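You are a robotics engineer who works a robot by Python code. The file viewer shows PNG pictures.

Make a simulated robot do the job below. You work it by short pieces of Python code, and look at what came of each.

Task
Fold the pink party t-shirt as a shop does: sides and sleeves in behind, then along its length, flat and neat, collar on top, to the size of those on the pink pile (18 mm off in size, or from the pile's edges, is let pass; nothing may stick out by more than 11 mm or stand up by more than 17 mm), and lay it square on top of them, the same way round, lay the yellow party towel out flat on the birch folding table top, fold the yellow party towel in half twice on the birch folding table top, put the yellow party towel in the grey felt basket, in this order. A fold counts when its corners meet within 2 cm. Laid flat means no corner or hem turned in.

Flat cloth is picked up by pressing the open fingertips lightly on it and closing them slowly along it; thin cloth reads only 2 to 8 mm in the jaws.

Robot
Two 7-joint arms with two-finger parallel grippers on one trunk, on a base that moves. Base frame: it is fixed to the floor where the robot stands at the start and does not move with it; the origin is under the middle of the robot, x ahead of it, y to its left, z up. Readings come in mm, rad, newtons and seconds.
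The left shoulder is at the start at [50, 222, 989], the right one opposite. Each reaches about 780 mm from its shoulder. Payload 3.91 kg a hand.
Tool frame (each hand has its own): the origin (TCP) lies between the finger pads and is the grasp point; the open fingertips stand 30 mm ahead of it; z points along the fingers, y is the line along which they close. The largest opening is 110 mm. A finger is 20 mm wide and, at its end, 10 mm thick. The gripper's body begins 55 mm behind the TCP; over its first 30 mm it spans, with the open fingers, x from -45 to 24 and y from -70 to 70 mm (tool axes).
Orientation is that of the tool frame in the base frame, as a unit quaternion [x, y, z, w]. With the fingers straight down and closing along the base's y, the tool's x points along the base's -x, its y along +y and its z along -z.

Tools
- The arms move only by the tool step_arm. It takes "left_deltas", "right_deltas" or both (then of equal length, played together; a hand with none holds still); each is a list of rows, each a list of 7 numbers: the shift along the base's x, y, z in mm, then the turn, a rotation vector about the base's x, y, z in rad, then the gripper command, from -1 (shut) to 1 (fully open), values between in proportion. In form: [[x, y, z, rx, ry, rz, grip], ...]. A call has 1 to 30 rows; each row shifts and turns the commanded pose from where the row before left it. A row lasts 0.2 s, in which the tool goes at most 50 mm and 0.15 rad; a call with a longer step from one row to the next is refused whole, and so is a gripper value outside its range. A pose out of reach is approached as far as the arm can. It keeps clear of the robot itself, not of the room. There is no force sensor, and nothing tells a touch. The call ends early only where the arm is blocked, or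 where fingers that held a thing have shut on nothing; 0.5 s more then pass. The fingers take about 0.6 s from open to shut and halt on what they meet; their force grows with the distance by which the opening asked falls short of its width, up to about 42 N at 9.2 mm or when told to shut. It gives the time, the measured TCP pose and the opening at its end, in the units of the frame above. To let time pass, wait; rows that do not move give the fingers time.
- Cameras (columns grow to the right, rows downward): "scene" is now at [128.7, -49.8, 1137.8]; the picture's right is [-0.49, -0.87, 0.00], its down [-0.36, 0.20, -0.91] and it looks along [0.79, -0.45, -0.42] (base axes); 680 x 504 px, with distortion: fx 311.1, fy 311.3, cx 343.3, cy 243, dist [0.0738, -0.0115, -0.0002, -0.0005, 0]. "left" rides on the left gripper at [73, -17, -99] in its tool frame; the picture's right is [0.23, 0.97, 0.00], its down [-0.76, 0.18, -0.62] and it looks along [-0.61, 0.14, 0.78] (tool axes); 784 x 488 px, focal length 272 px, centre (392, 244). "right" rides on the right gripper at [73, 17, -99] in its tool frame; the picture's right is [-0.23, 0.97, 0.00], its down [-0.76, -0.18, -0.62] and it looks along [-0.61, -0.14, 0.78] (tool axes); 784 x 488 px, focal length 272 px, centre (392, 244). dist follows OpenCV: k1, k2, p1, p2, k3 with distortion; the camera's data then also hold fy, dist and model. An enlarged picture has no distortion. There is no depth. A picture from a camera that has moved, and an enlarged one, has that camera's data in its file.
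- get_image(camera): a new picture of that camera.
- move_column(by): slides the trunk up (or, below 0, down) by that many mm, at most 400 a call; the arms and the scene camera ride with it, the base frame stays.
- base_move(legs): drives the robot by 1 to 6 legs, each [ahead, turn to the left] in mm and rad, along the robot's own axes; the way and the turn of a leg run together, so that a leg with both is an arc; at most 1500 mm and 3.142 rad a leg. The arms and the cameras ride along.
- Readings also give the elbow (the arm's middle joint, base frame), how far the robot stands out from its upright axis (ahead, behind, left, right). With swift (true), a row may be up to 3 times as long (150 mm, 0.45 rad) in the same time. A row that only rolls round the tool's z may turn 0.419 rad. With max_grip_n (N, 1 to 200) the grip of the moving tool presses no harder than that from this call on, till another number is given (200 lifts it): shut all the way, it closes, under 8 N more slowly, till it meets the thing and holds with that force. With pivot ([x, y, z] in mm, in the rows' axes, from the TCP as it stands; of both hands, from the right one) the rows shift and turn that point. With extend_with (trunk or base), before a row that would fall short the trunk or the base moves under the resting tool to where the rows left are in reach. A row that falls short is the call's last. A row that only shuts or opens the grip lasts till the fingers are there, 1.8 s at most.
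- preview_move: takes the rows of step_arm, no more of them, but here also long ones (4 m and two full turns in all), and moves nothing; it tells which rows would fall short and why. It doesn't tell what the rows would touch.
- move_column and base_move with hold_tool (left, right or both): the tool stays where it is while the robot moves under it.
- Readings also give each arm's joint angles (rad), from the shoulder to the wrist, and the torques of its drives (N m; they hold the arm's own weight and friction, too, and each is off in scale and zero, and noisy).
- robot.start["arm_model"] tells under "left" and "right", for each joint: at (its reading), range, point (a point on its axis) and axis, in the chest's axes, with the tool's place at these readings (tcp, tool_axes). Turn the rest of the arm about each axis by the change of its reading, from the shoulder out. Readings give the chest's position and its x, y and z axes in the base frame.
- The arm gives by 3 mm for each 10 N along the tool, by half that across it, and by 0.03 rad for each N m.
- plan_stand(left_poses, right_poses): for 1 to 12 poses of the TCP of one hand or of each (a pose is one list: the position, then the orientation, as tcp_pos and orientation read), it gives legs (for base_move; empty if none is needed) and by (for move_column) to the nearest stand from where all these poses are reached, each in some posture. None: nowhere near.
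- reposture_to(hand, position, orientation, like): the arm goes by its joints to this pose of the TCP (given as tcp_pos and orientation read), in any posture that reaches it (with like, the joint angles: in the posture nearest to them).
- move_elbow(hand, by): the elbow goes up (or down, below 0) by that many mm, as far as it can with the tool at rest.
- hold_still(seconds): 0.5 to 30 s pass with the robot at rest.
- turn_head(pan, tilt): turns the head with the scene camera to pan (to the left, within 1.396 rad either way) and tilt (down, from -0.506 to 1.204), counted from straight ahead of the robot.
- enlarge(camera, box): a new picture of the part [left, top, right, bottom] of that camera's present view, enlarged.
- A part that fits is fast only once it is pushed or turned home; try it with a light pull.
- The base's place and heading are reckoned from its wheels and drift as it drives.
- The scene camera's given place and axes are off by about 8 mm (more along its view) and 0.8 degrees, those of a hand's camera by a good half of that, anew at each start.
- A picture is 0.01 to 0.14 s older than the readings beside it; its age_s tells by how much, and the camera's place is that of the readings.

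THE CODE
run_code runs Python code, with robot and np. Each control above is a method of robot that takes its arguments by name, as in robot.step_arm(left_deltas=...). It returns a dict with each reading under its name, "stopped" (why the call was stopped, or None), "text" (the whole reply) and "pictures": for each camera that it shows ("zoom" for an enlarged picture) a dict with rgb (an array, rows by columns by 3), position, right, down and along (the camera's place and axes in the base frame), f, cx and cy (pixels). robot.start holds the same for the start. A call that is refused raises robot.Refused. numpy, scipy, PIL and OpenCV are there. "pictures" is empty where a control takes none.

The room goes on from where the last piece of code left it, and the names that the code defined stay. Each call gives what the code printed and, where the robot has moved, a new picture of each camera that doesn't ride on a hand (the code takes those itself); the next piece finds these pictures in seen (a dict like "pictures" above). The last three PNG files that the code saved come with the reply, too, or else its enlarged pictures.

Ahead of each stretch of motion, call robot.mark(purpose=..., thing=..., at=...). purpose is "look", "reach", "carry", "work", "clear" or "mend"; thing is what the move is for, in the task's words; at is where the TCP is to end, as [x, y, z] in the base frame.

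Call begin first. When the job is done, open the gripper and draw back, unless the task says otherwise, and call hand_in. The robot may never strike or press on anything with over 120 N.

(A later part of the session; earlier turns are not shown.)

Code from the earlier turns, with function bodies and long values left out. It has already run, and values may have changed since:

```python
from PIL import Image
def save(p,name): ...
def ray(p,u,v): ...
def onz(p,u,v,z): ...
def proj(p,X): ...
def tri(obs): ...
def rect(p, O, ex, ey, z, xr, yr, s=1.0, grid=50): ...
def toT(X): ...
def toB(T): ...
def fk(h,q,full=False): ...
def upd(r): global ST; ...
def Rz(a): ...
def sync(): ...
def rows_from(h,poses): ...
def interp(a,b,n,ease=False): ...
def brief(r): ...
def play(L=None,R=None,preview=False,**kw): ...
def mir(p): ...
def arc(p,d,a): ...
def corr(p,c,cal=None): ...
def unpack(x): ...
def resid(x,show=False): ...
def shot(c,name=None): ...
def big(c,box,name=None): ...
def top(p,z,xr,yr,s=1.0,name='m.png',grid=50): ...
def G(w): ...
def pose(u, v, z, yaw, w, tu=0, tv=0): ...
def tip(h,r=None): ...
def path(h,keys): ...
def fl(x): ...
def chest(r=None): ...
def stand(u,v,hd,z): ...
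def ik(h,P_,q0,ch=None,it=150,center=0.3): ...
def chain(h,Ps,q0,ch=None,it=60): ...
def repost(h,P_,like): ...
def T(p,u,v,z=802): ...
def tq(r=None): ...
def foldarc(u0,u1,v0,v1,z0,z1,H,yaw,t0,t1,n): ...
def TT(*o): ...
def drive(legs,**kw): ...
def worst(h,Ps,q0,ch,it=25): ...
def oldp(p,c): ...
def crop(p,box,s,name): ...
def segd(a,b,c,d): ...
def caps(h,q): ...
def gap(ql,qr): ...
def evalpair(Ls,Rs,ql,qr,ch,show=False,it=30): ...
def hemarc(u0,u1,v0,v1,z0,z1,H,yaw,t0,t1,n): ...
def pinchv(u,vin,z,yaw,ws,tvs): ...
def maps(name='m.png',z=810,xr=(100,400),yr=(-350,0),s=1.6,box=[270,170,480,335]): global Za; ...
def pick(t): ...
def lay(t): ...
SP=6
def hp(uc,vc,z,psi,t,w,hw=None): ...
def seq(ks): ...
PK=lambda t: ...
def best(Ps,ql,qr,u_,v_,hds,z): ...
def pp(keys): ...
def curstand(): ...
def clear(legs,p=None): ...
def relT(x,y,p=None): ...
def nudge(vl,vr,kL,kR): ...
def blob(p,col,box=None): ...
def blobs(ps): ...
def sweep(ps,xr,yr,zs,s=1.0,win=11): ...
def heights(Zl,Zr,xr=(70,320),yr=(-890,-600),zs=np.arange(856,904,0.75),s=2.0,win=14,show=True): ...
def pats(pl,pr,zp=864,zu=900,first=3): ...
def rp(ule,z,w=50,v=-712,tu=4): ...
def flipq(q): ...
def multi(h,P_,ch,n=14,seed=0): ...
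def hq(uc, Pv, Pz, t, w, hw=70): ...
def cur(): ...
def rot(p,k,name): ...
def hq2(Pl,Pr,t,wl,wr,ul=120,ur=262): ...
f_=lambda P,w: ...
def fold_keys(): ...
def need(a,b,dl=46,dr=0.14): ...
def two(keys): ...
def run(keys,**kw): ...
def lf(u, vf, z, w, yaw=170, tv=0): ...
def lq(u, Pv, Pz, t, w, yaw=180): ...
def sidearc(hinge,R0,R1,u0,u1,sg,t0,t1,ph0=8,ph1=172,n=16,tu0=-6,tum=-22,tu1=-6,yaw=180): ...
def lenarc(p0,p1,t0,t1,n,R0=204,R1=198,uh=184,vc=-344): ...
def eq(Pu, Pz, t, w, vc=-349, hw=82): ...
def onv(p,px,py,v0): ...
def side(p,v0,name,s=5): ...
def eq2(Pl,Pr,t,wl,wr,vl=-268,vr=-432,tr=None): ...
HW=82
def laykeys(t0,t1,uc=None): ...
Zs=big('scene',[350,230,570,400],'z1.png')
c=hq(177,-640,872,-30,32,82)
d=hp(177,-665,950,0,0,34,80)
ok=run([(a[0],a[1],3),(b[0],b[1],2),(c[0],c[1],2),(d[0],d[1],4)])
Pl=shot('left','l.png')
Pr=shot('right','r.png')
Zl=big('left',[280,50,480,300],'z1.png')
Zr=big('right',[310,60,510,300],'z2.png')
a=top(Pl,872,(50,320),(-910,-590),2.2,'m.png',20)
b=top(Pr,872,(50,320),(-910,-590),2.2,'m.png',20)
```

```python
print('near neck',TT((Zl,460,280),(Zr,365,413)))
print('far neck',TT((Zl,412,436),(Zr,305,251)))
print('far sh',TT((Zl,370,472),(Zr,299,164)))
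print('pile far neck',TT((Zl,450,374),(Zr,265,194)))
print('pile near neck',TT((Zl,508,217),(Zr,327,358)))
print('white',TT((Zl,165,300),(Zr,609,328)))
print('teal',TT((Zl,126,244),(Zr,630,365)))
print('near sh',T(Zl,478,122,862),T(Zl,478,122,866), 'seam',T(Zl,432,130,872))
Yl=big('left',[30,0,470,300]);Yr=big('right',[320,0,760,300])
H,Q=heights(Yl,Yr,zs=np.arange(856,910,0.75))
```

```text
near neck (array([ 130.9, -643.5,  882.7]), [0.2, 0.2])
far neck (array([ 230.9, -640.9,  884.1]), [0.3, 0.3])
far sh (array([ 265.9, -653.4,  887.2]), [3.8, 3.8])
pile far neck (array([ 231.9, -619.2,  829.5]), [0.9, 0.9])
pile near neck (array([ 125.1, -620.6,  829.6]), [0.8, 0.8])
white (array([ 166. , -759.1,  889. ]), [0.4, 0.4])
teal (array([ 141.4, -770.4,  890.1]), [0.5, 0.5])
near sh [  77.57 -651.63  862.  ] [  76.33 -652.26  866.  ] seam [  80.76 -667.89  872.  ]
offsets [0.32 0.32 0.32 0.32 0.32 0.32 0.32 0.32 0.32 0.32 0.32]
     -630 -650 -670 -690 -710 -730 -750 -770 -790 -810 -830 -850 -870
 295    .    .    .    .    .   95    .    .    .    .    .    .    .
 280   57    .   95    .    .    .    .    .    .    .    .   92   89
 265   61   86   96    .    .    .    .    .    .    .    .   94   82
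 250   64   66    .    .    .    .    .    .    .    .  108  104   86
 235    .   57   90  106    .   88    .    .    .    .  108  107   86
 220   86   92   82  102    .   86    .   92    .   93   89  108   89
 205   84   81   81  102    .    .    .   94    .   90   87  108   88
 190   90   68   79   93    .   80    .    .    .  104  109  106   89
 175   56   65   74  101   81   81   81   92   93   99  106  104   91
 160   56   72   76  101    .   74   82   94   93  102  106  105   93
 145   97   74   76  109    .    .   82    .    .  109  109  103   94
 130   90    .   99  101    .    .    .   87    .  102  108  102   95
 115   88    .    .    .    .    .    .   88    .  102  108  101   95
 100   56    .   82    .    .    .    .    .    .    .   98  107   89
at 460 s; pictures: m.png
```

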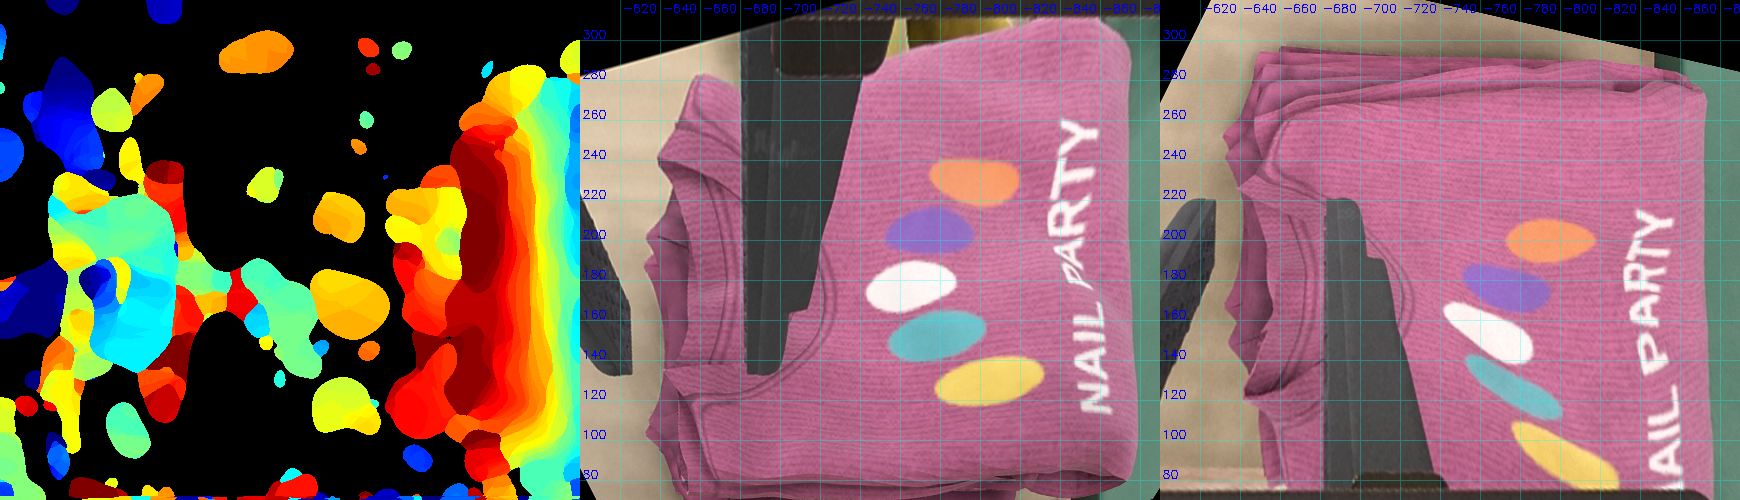

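```python
Al=big('left',[340,70,460,170],'z1.png');Ar=big('right',[335,70,465,170],'z2.png');As=big('scene',[350,310,480,400],'z3.png')
```

```text
at 460 s; pictures: z1.png, z2.png, z3.png
```

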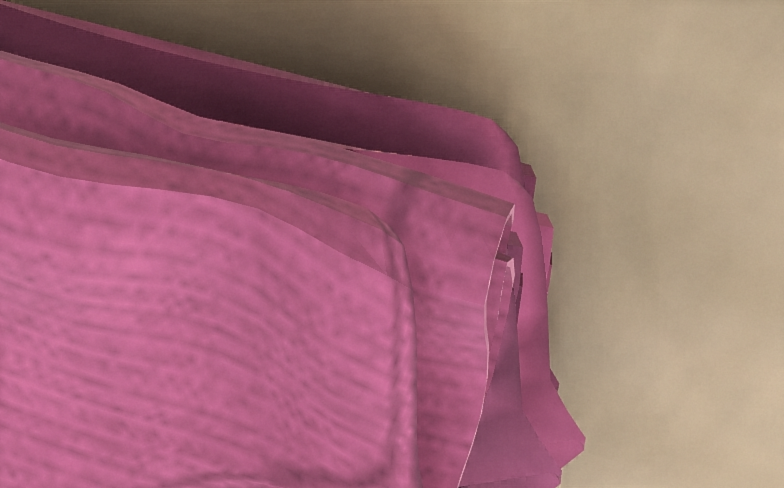

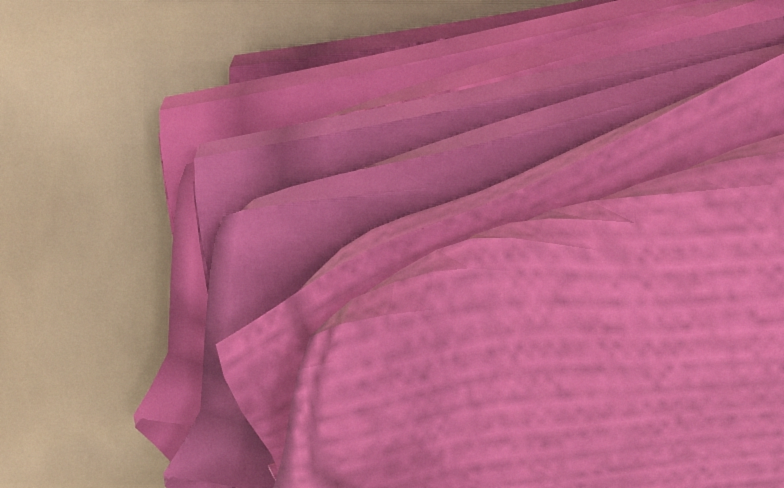

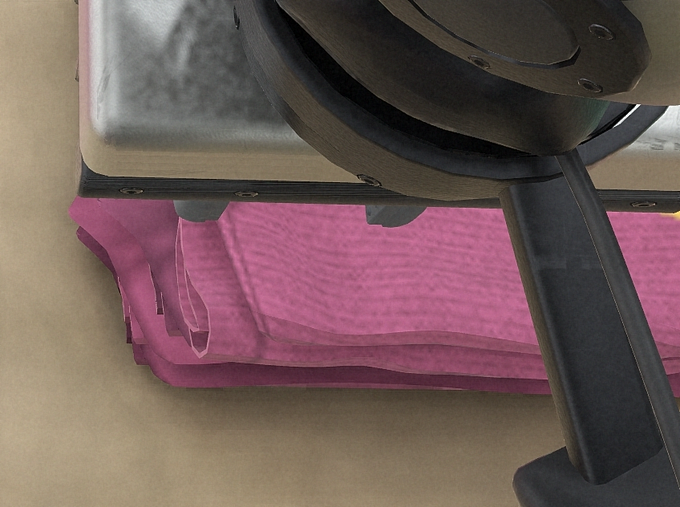

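```python
Bl=big('left',[360,150,450,300],'z1.png');Br=big('right',[345,140,440,295],'z2.png')
print('hem corner',TT((Al,513,207),(As,200,355)))
print('sh corner',TT((Al,400,243),(As,266,338)))
for z in (868,874,880): print(z,T(Al,488,330,z),T(Al,458,487,z),'far',T(Ar,217,345,z),T(Ar,272,470,z))
```

```text
hem corner (array([  74.6, -652.7,  871.4]), [0.1, 0.1])
sh corner (array([  75.7, -667.9,  889.6]), [0.7, 0.7])
868 [  93.12 -650.35  868.  ] [ 119.15 -647.44  868.  ] far [ 257.76 -646.02  868.  ] [ 235.23 -648.74  868.  ]
874 [  90.73 -651.35  874.  ] [ 115.96 -648.53  874.  ] far [ 260.23 -647.07  874.  ] [ 238.37 -649.71  874.  ]
880 [  88.33 -652.35  880.  ] [ 112.77 -649.62  880.  ] far [ 262.71 -648.13  880.  ] [ 241.51 -650.68  880.  ]
at 460 s; pictures: z1.png, z2.png
```

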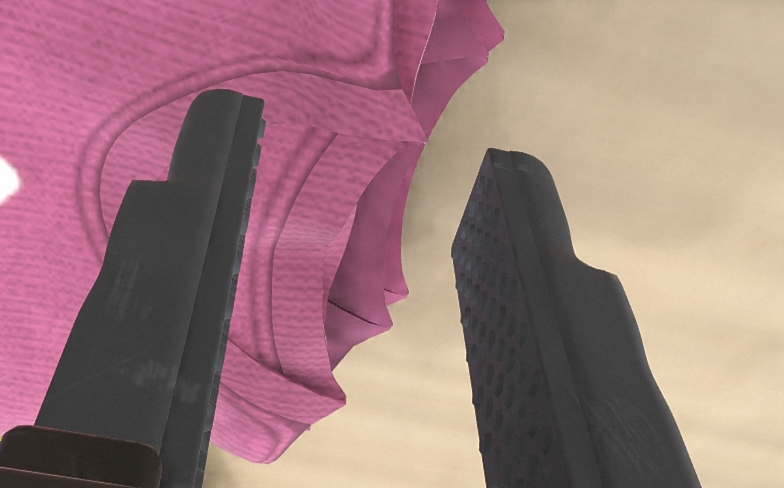

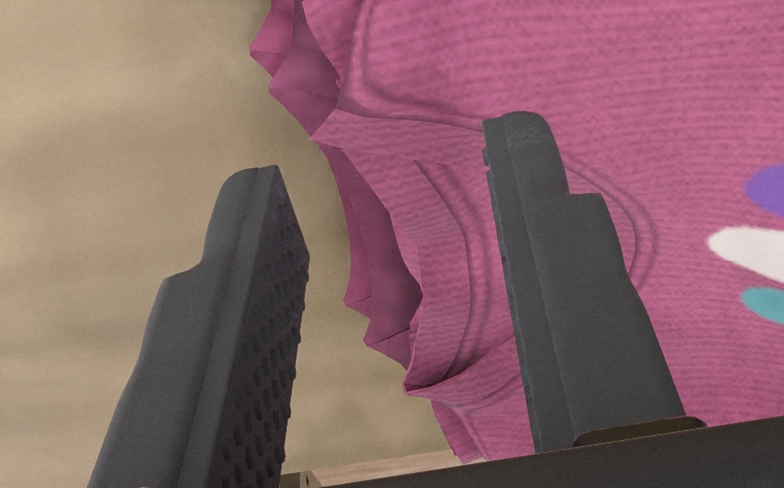

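```python
for px in [(500,240),(488,330),(484,400),(470,450)]:
    print(px,[(z,np.round(proj(As,toB(T(Al,*px,z)))[0]).tolist(),np.round(T(Al,*px,z)[:2]).tolist()) for z in (866,872,878,884)])
def nq(Pl,Pr,t,wl,wr,ul=129,ur=232): return hq(ul+70,*Pl,t,wl)[0],hq(ur-70,*Pr,t,wr)[1]
k1=nq((-632,885),(-630,885),-48,26,26);k2=nq((-640,875),(-638,876),-48,26,26);k3=nq((-652,875),(-651,876),-48,26,26);k4=nq((-615,895),(-615,895),-48,26,26)
L,R=two([(k1[0],k1[1],4),(k2[0],k2[1],2),(k3[0],k3[1],2),(k4[0],k4[1],3)])
print(len(L));pv=play(L,R,preview=True)
```

```text
(500, 240) [(866, [195.0, 335.0], [81.0, -652.0]), (872, [201.0, 338.0], [79.0, -653.0]), (878, [208.0, 340.0], [77.0, -654.0]), (884, [215.0, 342.0], [75.0, -655.0])]
(488, 330) [(866, [184.0, 286.0], [94.0, -650.0]), (872, [191.0, 289.0], [92.0, -651.0]), (878, [198.0, 292.0], [89.0, -652.0]), (884, [204.0, 295.0], [87.0, -653.0])]
(484, 400) [(866, [173.0, 246.0], [105.0, -647.0]), (872, [180.0, 250.0], [102.0, -648.0]), (878, [186.0, 253.0], [99.0, -650.0]), (884, [193.0, 257.0], [97.0, -651.0])]
(470, 450) [(866, [171.0, 215.0], [113.0, -647.0]), (872, [177.0, 219.0], [110.0, -648.0]), (878, [184.0, 223.0], [107.0, -649.0]), (884, [191.0, 228.0], [104.0, -650.0])]
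13
every row is in reach
at 460 s; pictures: scene
```

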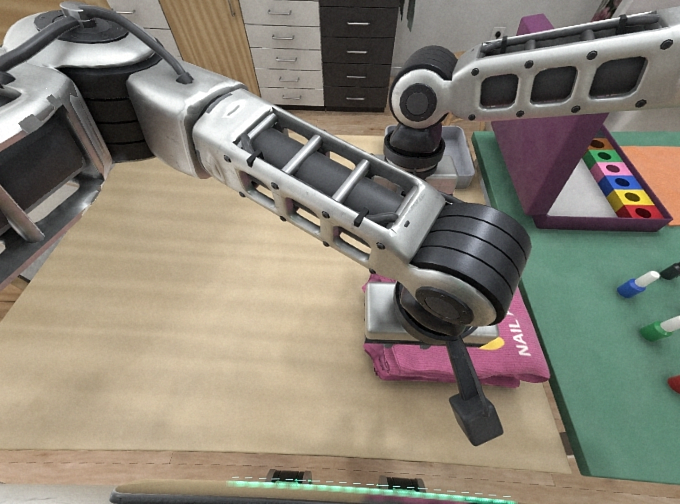

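```python
robot.mark(purpose='reach',thing='pink party t-shirt',at=list(toB([135,-667,899])))
a=hp(181,-667,900,0,0,22,47);b=hp(181,-667,871,0,0,22,46)
ok=run([(a[0],a[1],3),(b[0],b[1],3)])
Al=big('left',[300,110,500,290],'z1.png');Ar=big('right',[290,110,490,290],'z2.png')
```

```text
rows 6
every row is in reach
 err left [-1.21 -0.11 -0.34] [-0. -0.  0.]
 err right [-0.45  0.61  0.76] [-0.    0.    0.01]
t 462.0 stopped None
  left [485.3, -656.8, 900.5] w 22.2 q [1.367, -0.007, -1.897, 1.847, 1.175, -1.361, 1.97] elb [616.0, -417.0, 1166.0]
  right [580.9, -681.8, 901.6] w 22.5 q [1.506, 0.386, -1.967, 1.724, 1.55, -1.196, -1.833] elb [462.0, -912.0, 1206.0]
  chest [232.8, -513.6, 1232.0] base [233.1, -513.1, -0.289]
  tips [ 134.   -667.47  870.68] [ 226.35 -666.66  871.77] 
  tq [9.44, -0.83, 5.28, 0.88, 0.09, 0.09, 0.02] [10.4, -0.5, 3.73, 0.21, 0.03, 0.1, 0.16]
at 462 s; pictures: scene, z1.png, z2.png
```

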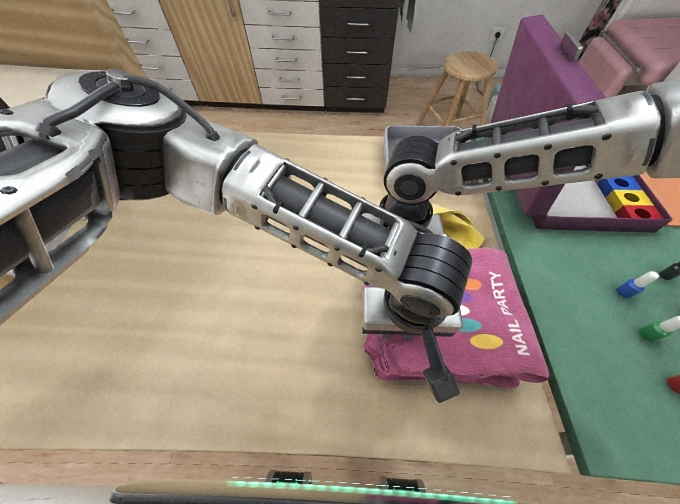

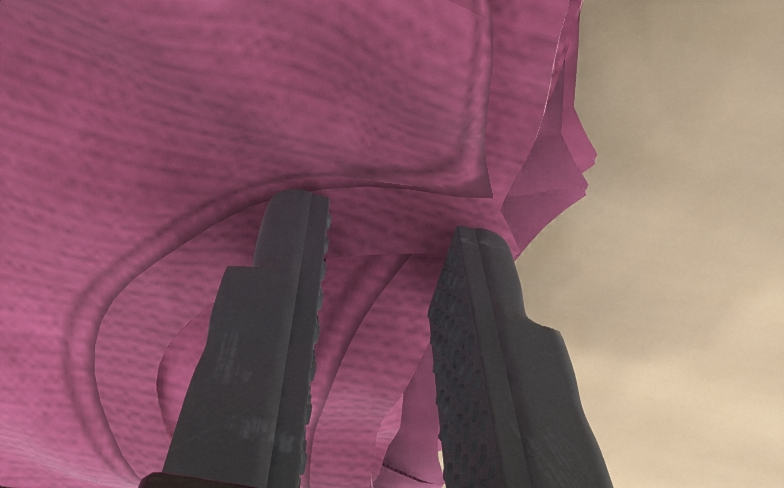

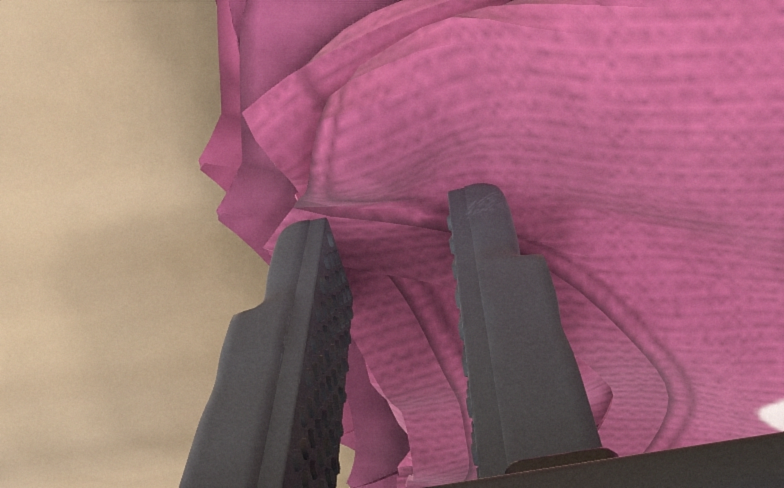

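```python
robot.mark(purpose='work',thing='pink party t-shirt',at=list(toB([135,-667,899])))
def cp(v,zl,zr,w,t=0,hw=46): return hp(181,v,zl,0,t,w,hw)[0],hp(181,v,zr,0,t,w,hw)[1]
a=cp(-667,869.2,870.7,22);b=cp(-667,869.6,871,8);c=cp(-667,871,872.5,0)
ok=run([(a[0],a[1],1),(b[0],b[1],4,False),(c[0],c[1],2,False),(c[0],c[1],1)])
Al=big('left',[300,110,500,290],'z1.png');Ar=big('right',[290,110,490,290],'z2.png')
```

```text
rows 8
every row is in reach
 err left [-1.31 -0.51 -0.54] [-0. -0. -0.]
 err right [-0.35 -0.09 -0.44] [-0.01  0.    0.01]
t 470.0 stopped None
  left [485.2, -657.2, 900.3] w 0.0 q [1.365, -0.009, -1.894, 1.843, 1.178, -1.365, 1.963] elb [616.0, -417.0, 1165.0]
  right [581.0, -682.5, 901.9] w 0.0 q [1.506, 0.387, -1.965, 1.724, 1.55, -1.199, -1.833] elb [462.0, -912.0, 1206.0]
  chest [233.0, -513.7, 1231.8] base [233.1, -513.1, -0.289]
  tips [ 133.88 -667.84  870.47] [ 226.64 -667.37  872.07] 
  tq [10.43, -0.45, 5.65, 0.83, 0.05, -0.03, -0.01] [11.23, 0.35, 4.39, 0.61, 0.25, -0.11, 0.1]
at 470 s; pictures: scene, z1.png, z2.png
```

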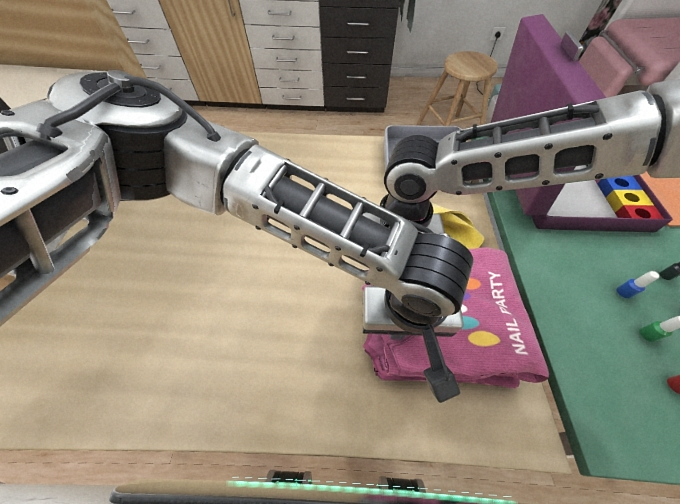

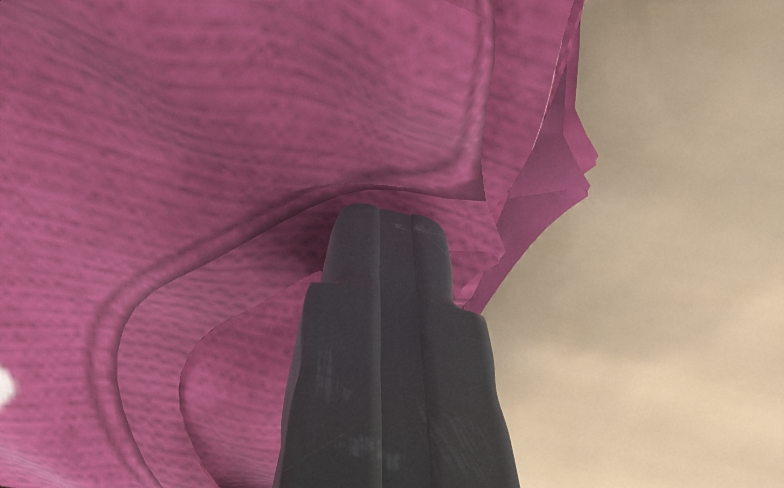

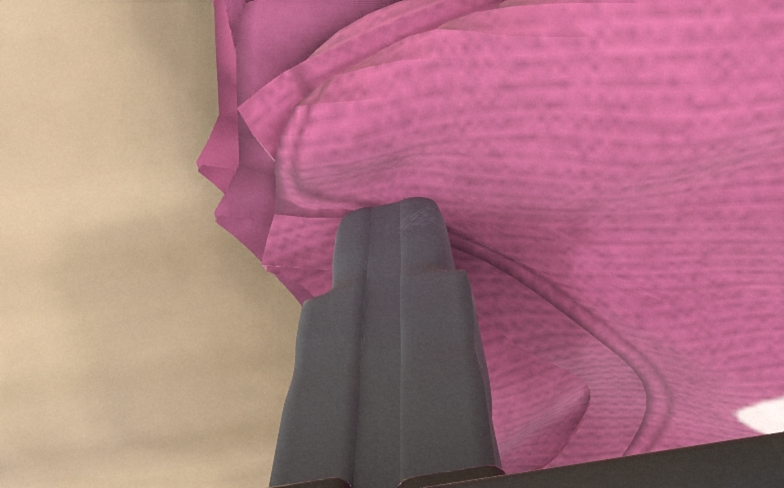

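```python
robot.mark(purpose='work',thing='pink party t-shirt',at=list(toB([135,-653,899])))
S0=big('scene',[350,230,570,400])
a=cp(-667,868.3,870.3,0);b=cp(-653,868,870,0)
ok=run([(a[0],a[1],1),(b[0],b[1],4)])
Al=big('left',[300,110,500,290],'z1.png');Ar=big('right',[290,110,490,290],'z2.png');S1=big('scene',[350,230,570,400])
Image.fromarray(np.hstack([S0['rgb'],S1['rgb']])).save('z3.png')
```

```text
rows 5
every row is in reach
 err left [-1.67 -1.63  0.86] [-0.01  0.   -0.  ]
 err right [-0.82 -1.2   0.06] [-0.  0.  0.]
t 471.5 stopped None
  left [488.5, -644.8, 898.7] w 0.0 q [1.365, 0.037, -1.904, 1.888, 1.157, -1.356, 1.97] elb [620.0, -405.0, 1165.1]
  right [584.2, -670.1, 899.9] w 0.0 q [1.494, 0.349, -1.955, 1.7, 1.548, -1.201, -1.815] elb [467.0, -902.0, 1202.0]
  chest [232.7, -514.1, 1231.8] base [233.1, -513.1, -0.289]
  tips [ 133.84 -655.19  868.87] [ 226.52 -654.43  870.06] 
  tq [9.3, 0.88, 3.71, 0.65, 0.39, -0.55, -0.05] [10.65, -1.09, 4.58, 0.4, 0.28, 0.19, 0.06]
at 472 s; pictures: scene, z1.png, z2.png, z3.png
```

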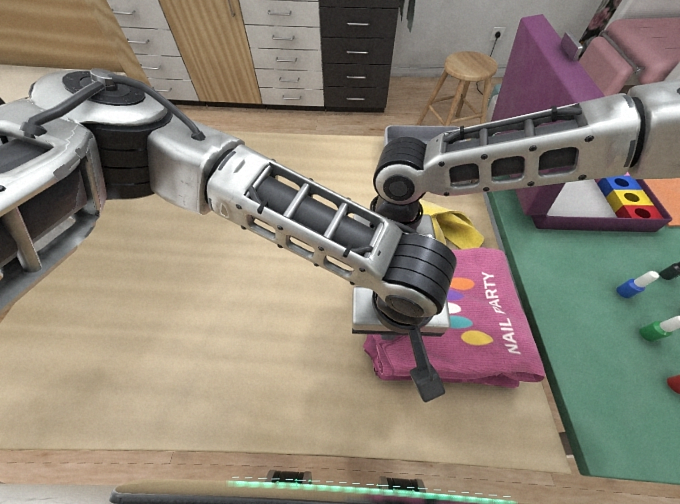

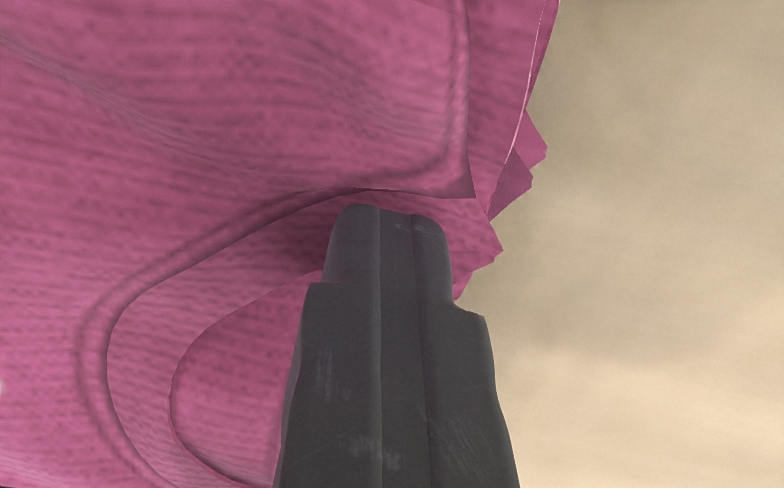

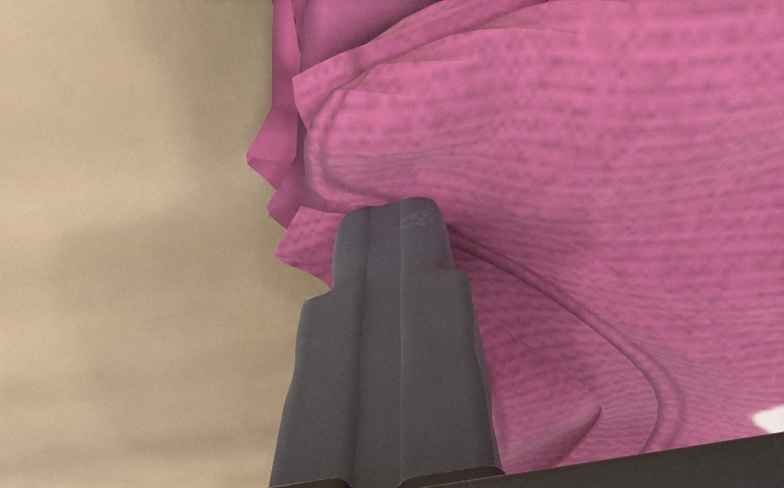

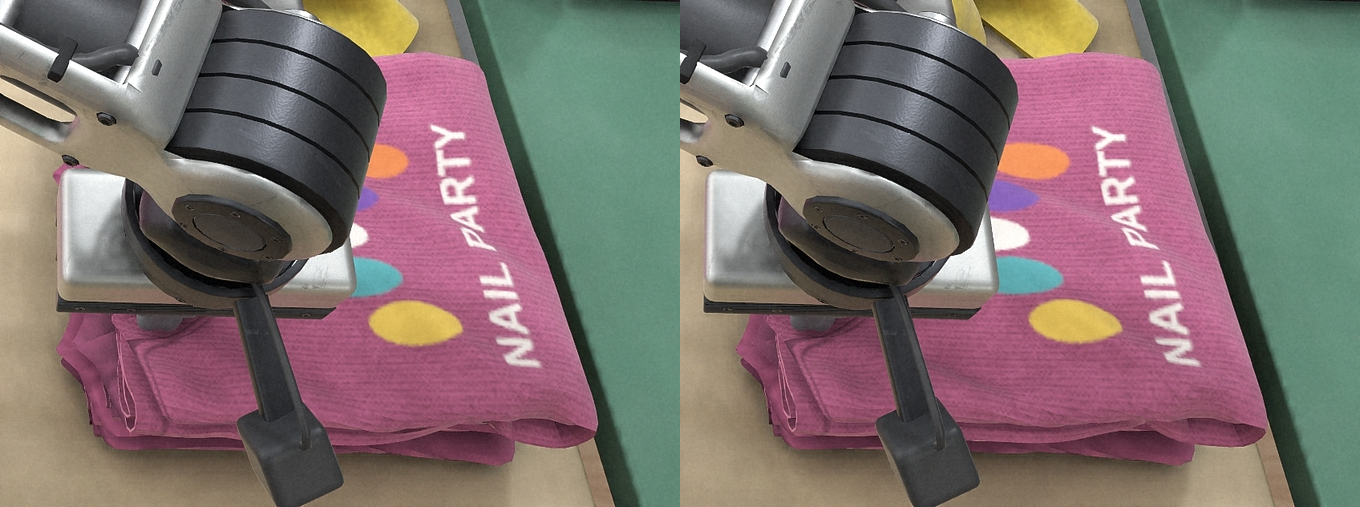

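```python
def cp2(vl,vr,zl,zr,w=0,t=0,hw=46): return hp(181,vl,zl,0,t,w,hw)[0],hp(181,vr,zr,0,t,w,hw)[1]
robot.mark(purpose='work',thing='pink party t-shirt',at=list(toB([135,-642,899])))
a=cp2(-654,-653.5,870.2,870.1);b=cp2(-643,-647,869.9,869.8)
ok=run([(a[0],a[1],1),(b[0],b[1],3)])
Al=big('left',[300,110,500,290],'z1.png');Ar=big('right',[290,110,490,290],'z2.png');S0=S1;S1=big('scene',[350,230,570,400])
Image.fromarray(np.hstack([S0['rgb'],S1['rgb']])).save('z3.png')
```

```text
rows 4
every row is in reach
 err left [-1.19 -0.68 -0.44] [-0.  0. -0.]
 err right [-0.49 -0.19 -0.04] [0. 0. 0.]
t 473.2 stopped None
  left [491.6, -634.2, 899.3] w 0.0 q [1.37, 0.07, -1.908, 1.922, 1.152, -1.358, 1.97] elb [624.0, -395.0, 1166.0]
  right [586.1, -663.3, 899.6] w 0.0 q [1.489, 0.328, -1.95, 1.686, 1.55, -1.203, -1.81] elb [471.0, -897.0, 1201.0]
  chest [232.9, -513.9, 1231.8] base [233.1, -513.1, -0.289]
  tips [ 134.04 -644.03  869.47] [ 226.51 -647.32  869.77] 
  tq [10.15, 0.76, 4.46, 1.12, 0.21, -0.35, -0.06] [10.93, -1.2, 4.77, 0.47, 0.27, 0.15, 0.13]
at 473 s; pictures: scene, z1.png, z2.png, z3.png
```

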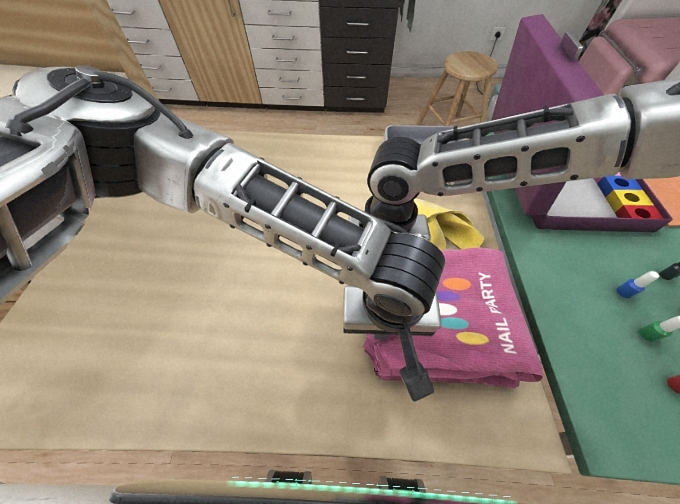

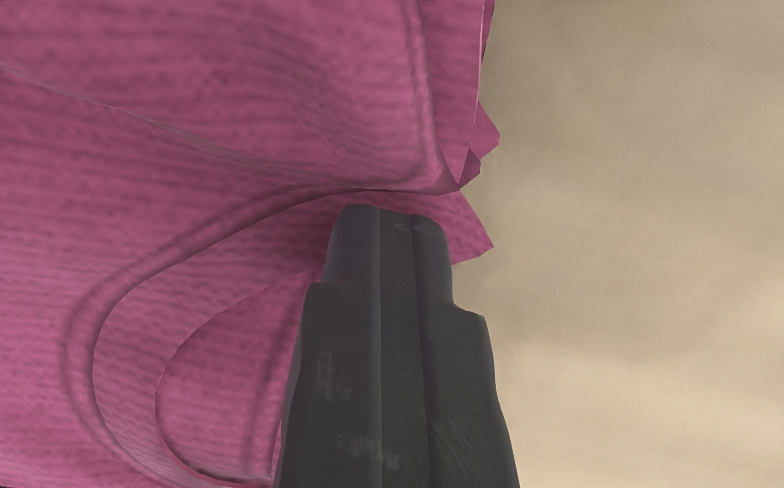

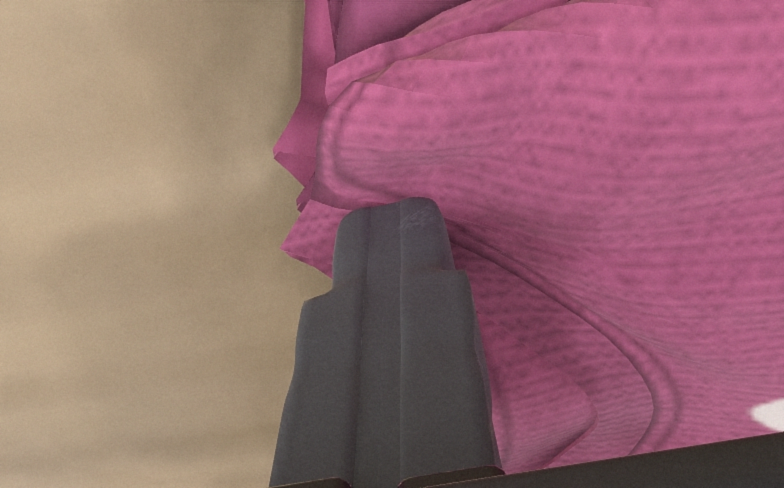

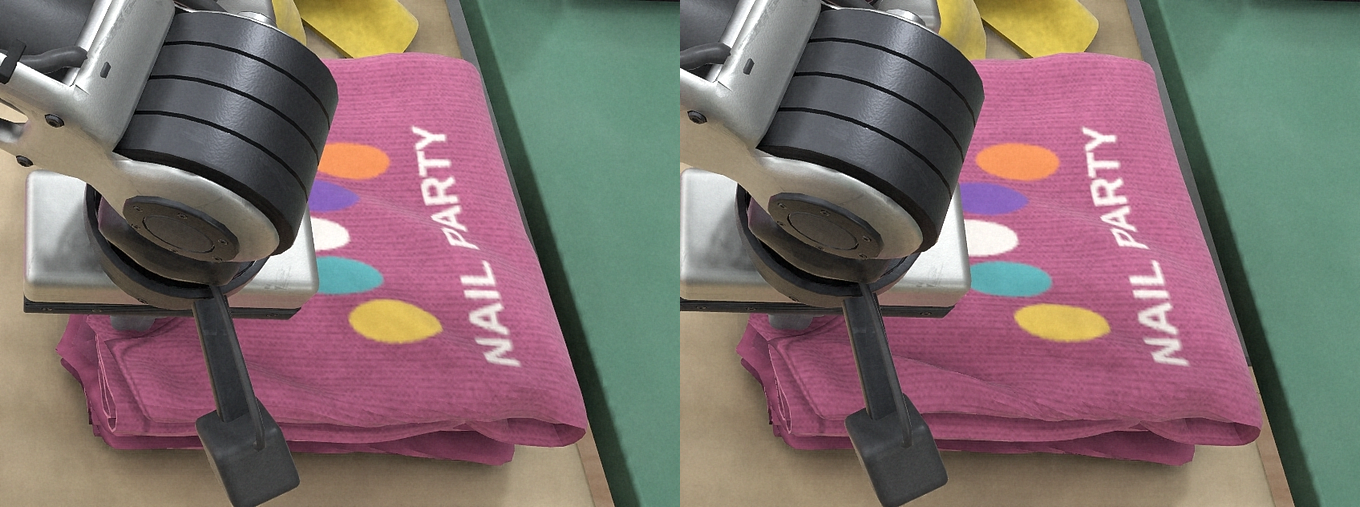

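```python
robot.mark(purpose='clear',thing='pink party t-shirt',at=list(toB([120,-680,980])))
a=cp2(-644,-647,890,890);b=hp(179,-680,950,0,0,60,60)
ok=run([(a[0],a[1],2),(b[0],b[1],3)])
Zl=big('left',[60,0,520,300],'z1.png');Zr=big('right',[270,0,730,300],'z2.png');S1=big('scene',[350,230,570,400],'z3.png')
```

```text
rows 5
every row is in reach
 err left [-1.06 -0.76 -0.84] [-0. -0.  0.]
 err right [-1.23  0.5  -1.14] [ 0. -0.  0.]
t 474.7 stopped None
  left [466.6, -665.8, 979.0] w 60.2 q [1.492, -0.047, -1.731, 1.932, 1.344, -1.497, 2.023] elb [618.0, -430.0, 1203.9]
  right [588.3, -697.6, 978.7] w 60.5 q [1.649, 0.468, -1.874, 1.798, 1.684, -1.321, -1.876] elb [448.0, -931.0, 1246.0]
  chest [233.3, -513.7, 1230.7] base [233.1, -513.1, -0.289]
  tips [ 118.25 -681.06  949.17] [ 237.67 -679.78  948.87] 
  tq [9.94, 0.78, 5.97, 0.23, -0.04, 0.05, -0.05] [11.89, -0.2, 5.28, -0.5, 0.32, -0.2, 0.06]
at 475 s; pictures: scene, z1.png, z2.png, z3.png
```

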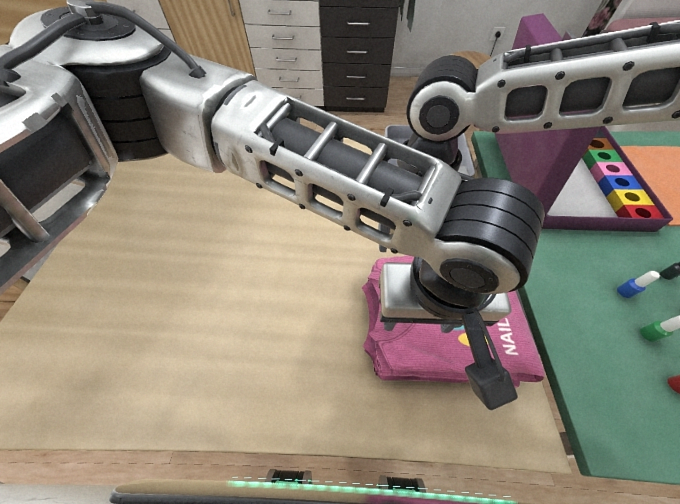

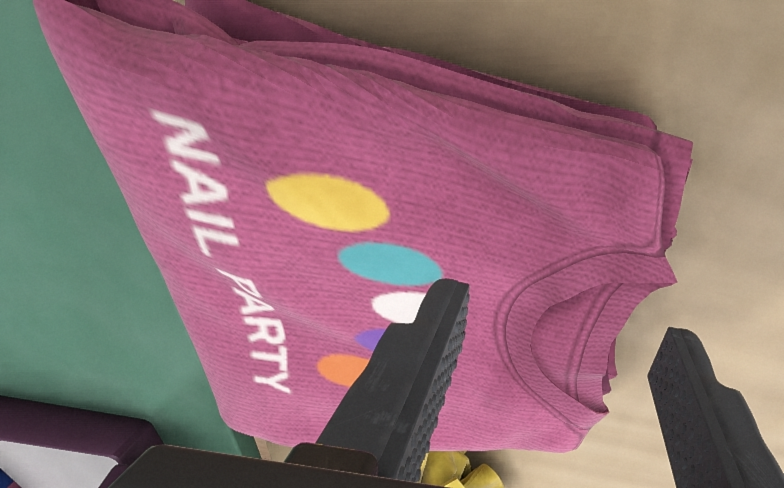

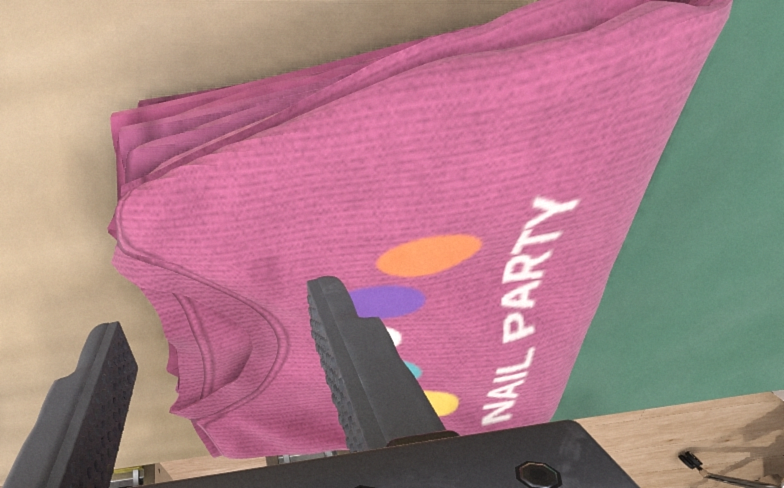

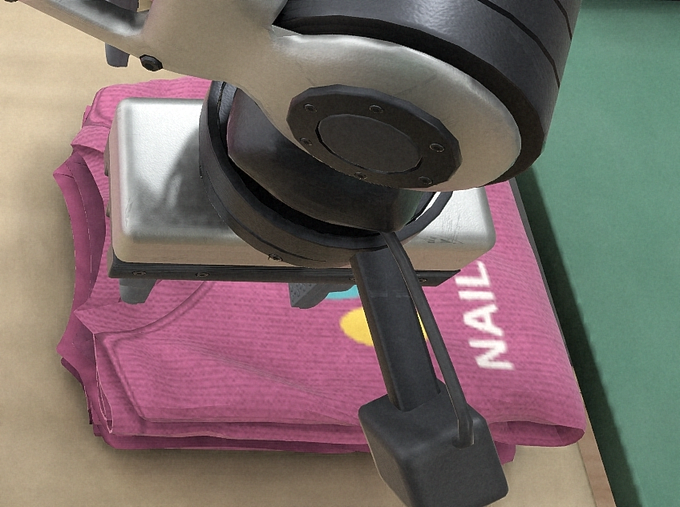

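```python
print('near neck',TT((Zl,677,283),(Zr,169,411),(S1,75,315)))
print('far neck',TT((Zl,608,412),(Zr,113,265),(S1,72,143)))
print('hem near',TT((Zl,692,143),(S1,112,432)))
print('sh near',TT((Zl,660,155),(S1,140,420)))
print('yellow',TT((Zl,328,202),(S1,384,327)))
print('N',TT((Zl,152,117),(S1,512,368)))
print('Y',TT((Zl,289,394),(Zr,579,201)))
Pl=shot('left');Pr=shot('right')
Fl=big('left',[40,0,240,110],'z1.png');Fr=big('right',[580,0,780,110],'z2.png')
print('fold near',[np.round(T(S1,583,432,z),0) for z in (870,880,890)])
a=top(Pl,880,(50,320),(-910,-590),2.2,'m.png',20);b=top(Pr,880,(50,320),(-910,-590),2.2,'m.png',20)
Image.fromarray(np.hstack([a,b])).save('m.png')
```

```text
near neck (array([ 129.1, -626.1,  875.1]), [1.4, 0.6, 1.6])
far neck (array([ 229.2, -627.6,  868.5]), [0.2, 0.1, 0.3])
hem near (array([  73.7, -643.3,  873.6]), [0.2, 0.2])
sh near (array([  78. , -655.5,  881.7]), [0.8, 0.8])
yellow (array([ 115.9, -769. ,  904. ]), [1.2, 1.2])
N (array([  98.1, -818.6,  909.3]), [0.8, 0.8])
Y (array([ 230.2, -811.7,  901.7]), [6.0, 6.0])
fold near [array([  81., -864.,  870.]), array([  78., -859.,  880.]), array([  76., -853.,  890.])]
at 475 s; pictures: z1.png, z2.png, m.png
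```

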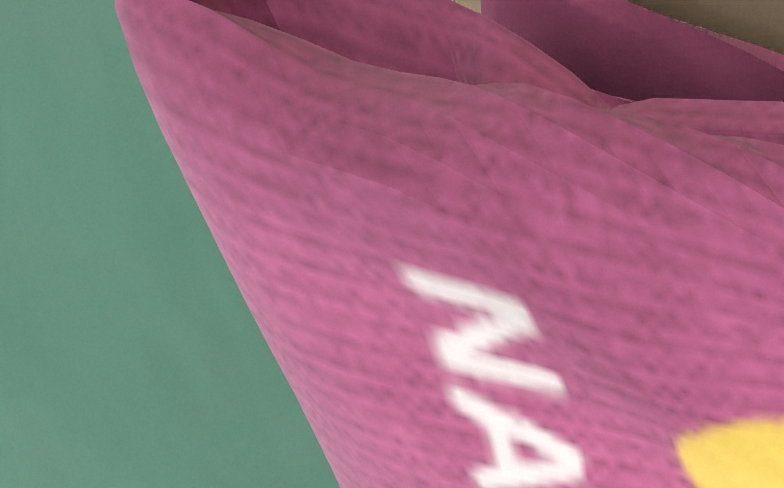

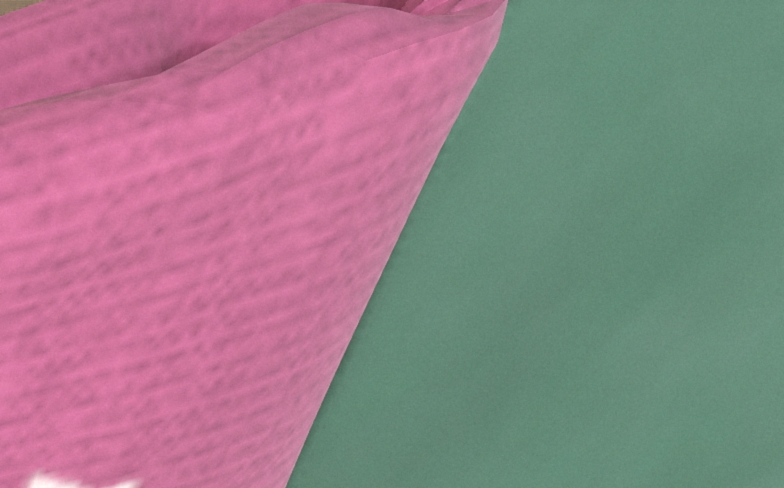

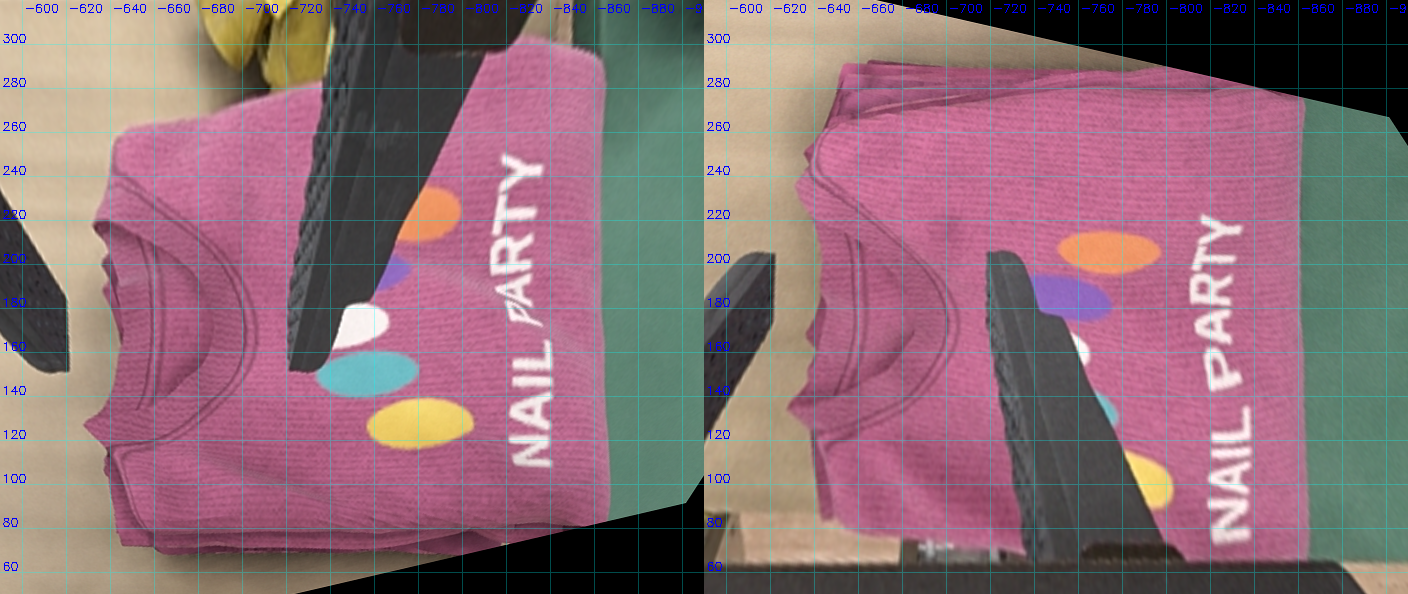

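```python
robot.mark(purpose='work',thing='pink party t-shirt',at=list(toB([105,-830,898])))
def pp(ul,ur,vl,vr,z,w): return hp(ul+70,vl,z,0,0,w,70)[0],hp(ur-70,vr,z,0,0,w,70)[1]
def patseq(pts,w,zp=868,zu=915,first=3):
    K=[]
    for i,(ul,ur,vl,vr) in enumerate(pts):
        K+=[(*pp(ul,ur,vl,vr,zu,w),first if i==0 else 2),(*pp(ul,ur,vl,vr,zp,w),3),(*pp(ul,ur,vl,vr,zp-0.3,w),1),(*pp(ul,ur,vl,vr,zu-12,w),1)]
    return K
K=patseq([(112,246,-785,-785),(112,246,-830,-830)],22)
K+=[(*pp(112,246,-815,-815,945,40),2)]
ok=run(K)
Zl=big('left',[200,0,660,300],'z1.png');Zr=big('right',[130,0,590,300],'z2.png');S1=big('scene',[350,230,570,400],'z3.png')
```

```text
rows 17
left hand would fall short: row 9, 10, 11, 12, 13 (row 9: joint 2 at its end (1 is at the shoulder); short by 10.0 mm and 0.0 rad; no clear posture reaches the last pose from here; it does with the tool turned by [-0.244, 0.07, -0.035] rad about the base axes; with extend_with the robot looks for a place from which the rows are in reach)
at 475 s; pictures: scene, z1.png, z2.png, z3.png
```

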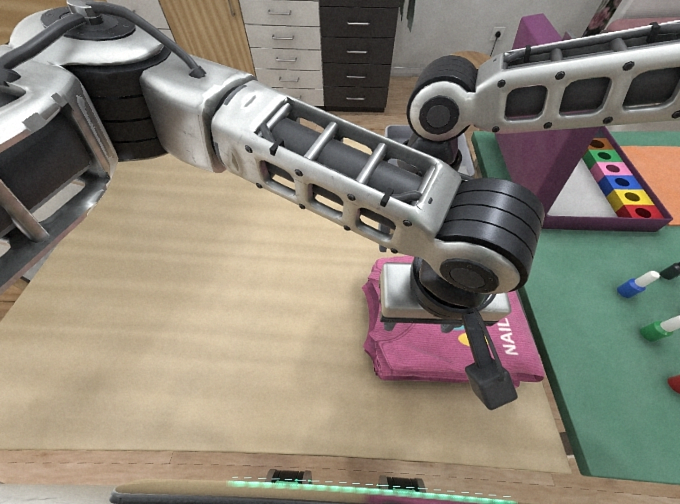

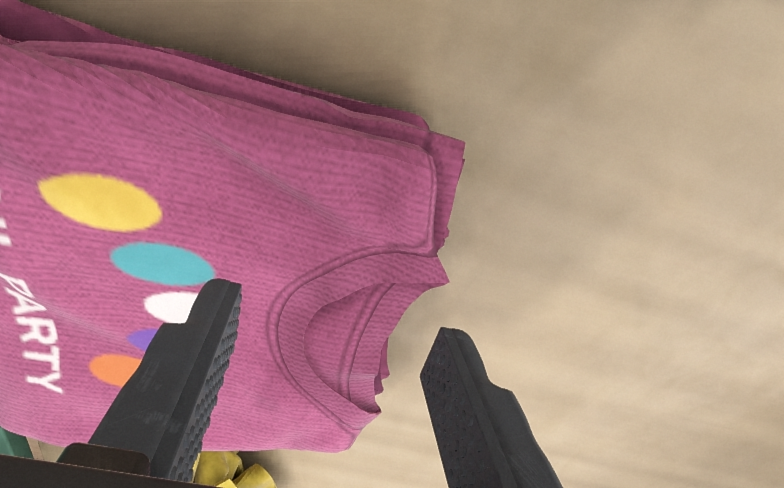

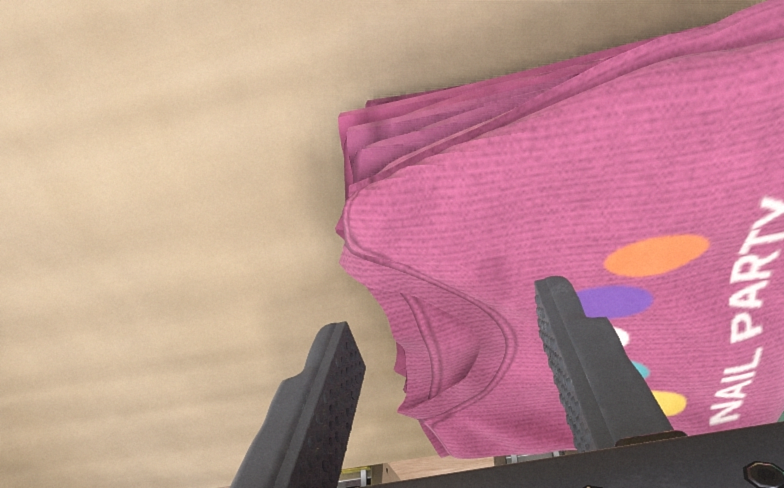

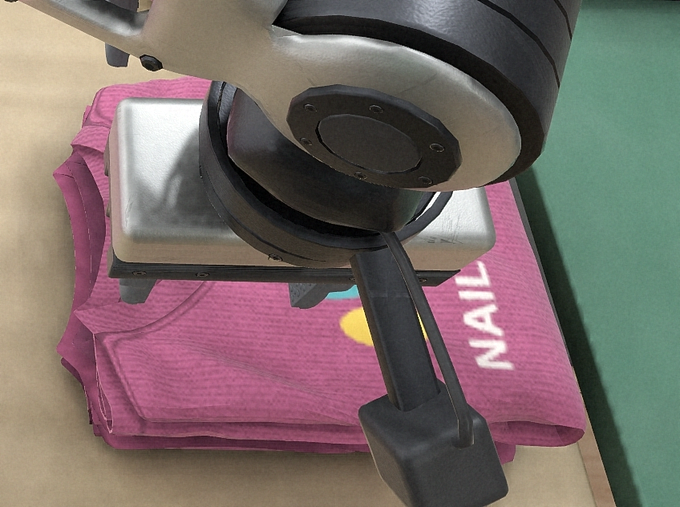

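```python
robot.mark(purpose='work',thing='pink party t-shirt',at=list(toB([105,-830,898])))
def pp(ul,ur,vl,vr,z,w,tl=-18): return hp(ul+70,vl-6,z+2.5,0,tl,0,70)[0],hp(ur-70,vr,z,0,0,w,70)[1]
K=patseq([(112,246,-788,-788),(112,246,-832,-832)],0)
K+=[(*pp(112,246,-815,-815,945,0),2)]
ok=run(K)
Zl=big('left',[200,0,660,300],'z1.png');Zr=big('right',[130,0,590,300],'z2.png');S1=big('scene',[350,230,570,400],'z3.png')
```

```text
rows 17
every row is in reach
 err left [-0.51  0.19 -0.68] [-0. -0.  0.]
 err right [-1.34  0.32 -1.34] [ 0.   -0.    0.01]
t 478.6 stopped None
  left [425.9, -790.2, 975.2] w 0.0 q [1.389, -0.276, -1.702, 1.644, 1.161, -1.262, 2.023] elb [580.0, -489.0, 1178.0]
  right [559.6, -829.9, 973.5] w 0.0 q [1.7, 0.846, -1.967, 1.878, 1.653, -1.318, -2.178] elb [360.0, -1003.0, 1251.0]
  chest [233.2, -513.8, 1231.0] base [233.1, -513.1, -0.289]
  tips [ 111.61 -820.94  946.84] [ 244.67 -815.03  943.66] 
  tq [9.15, -1.39, 6.49, 0.4, 0.0, 0.23, -0.05] [10.27, -1.02, 5.36, -0.17, 0.24, -0.18, 0.1]
at 479 s; pictures: scene, z1.png, z2.png, z3.png
```

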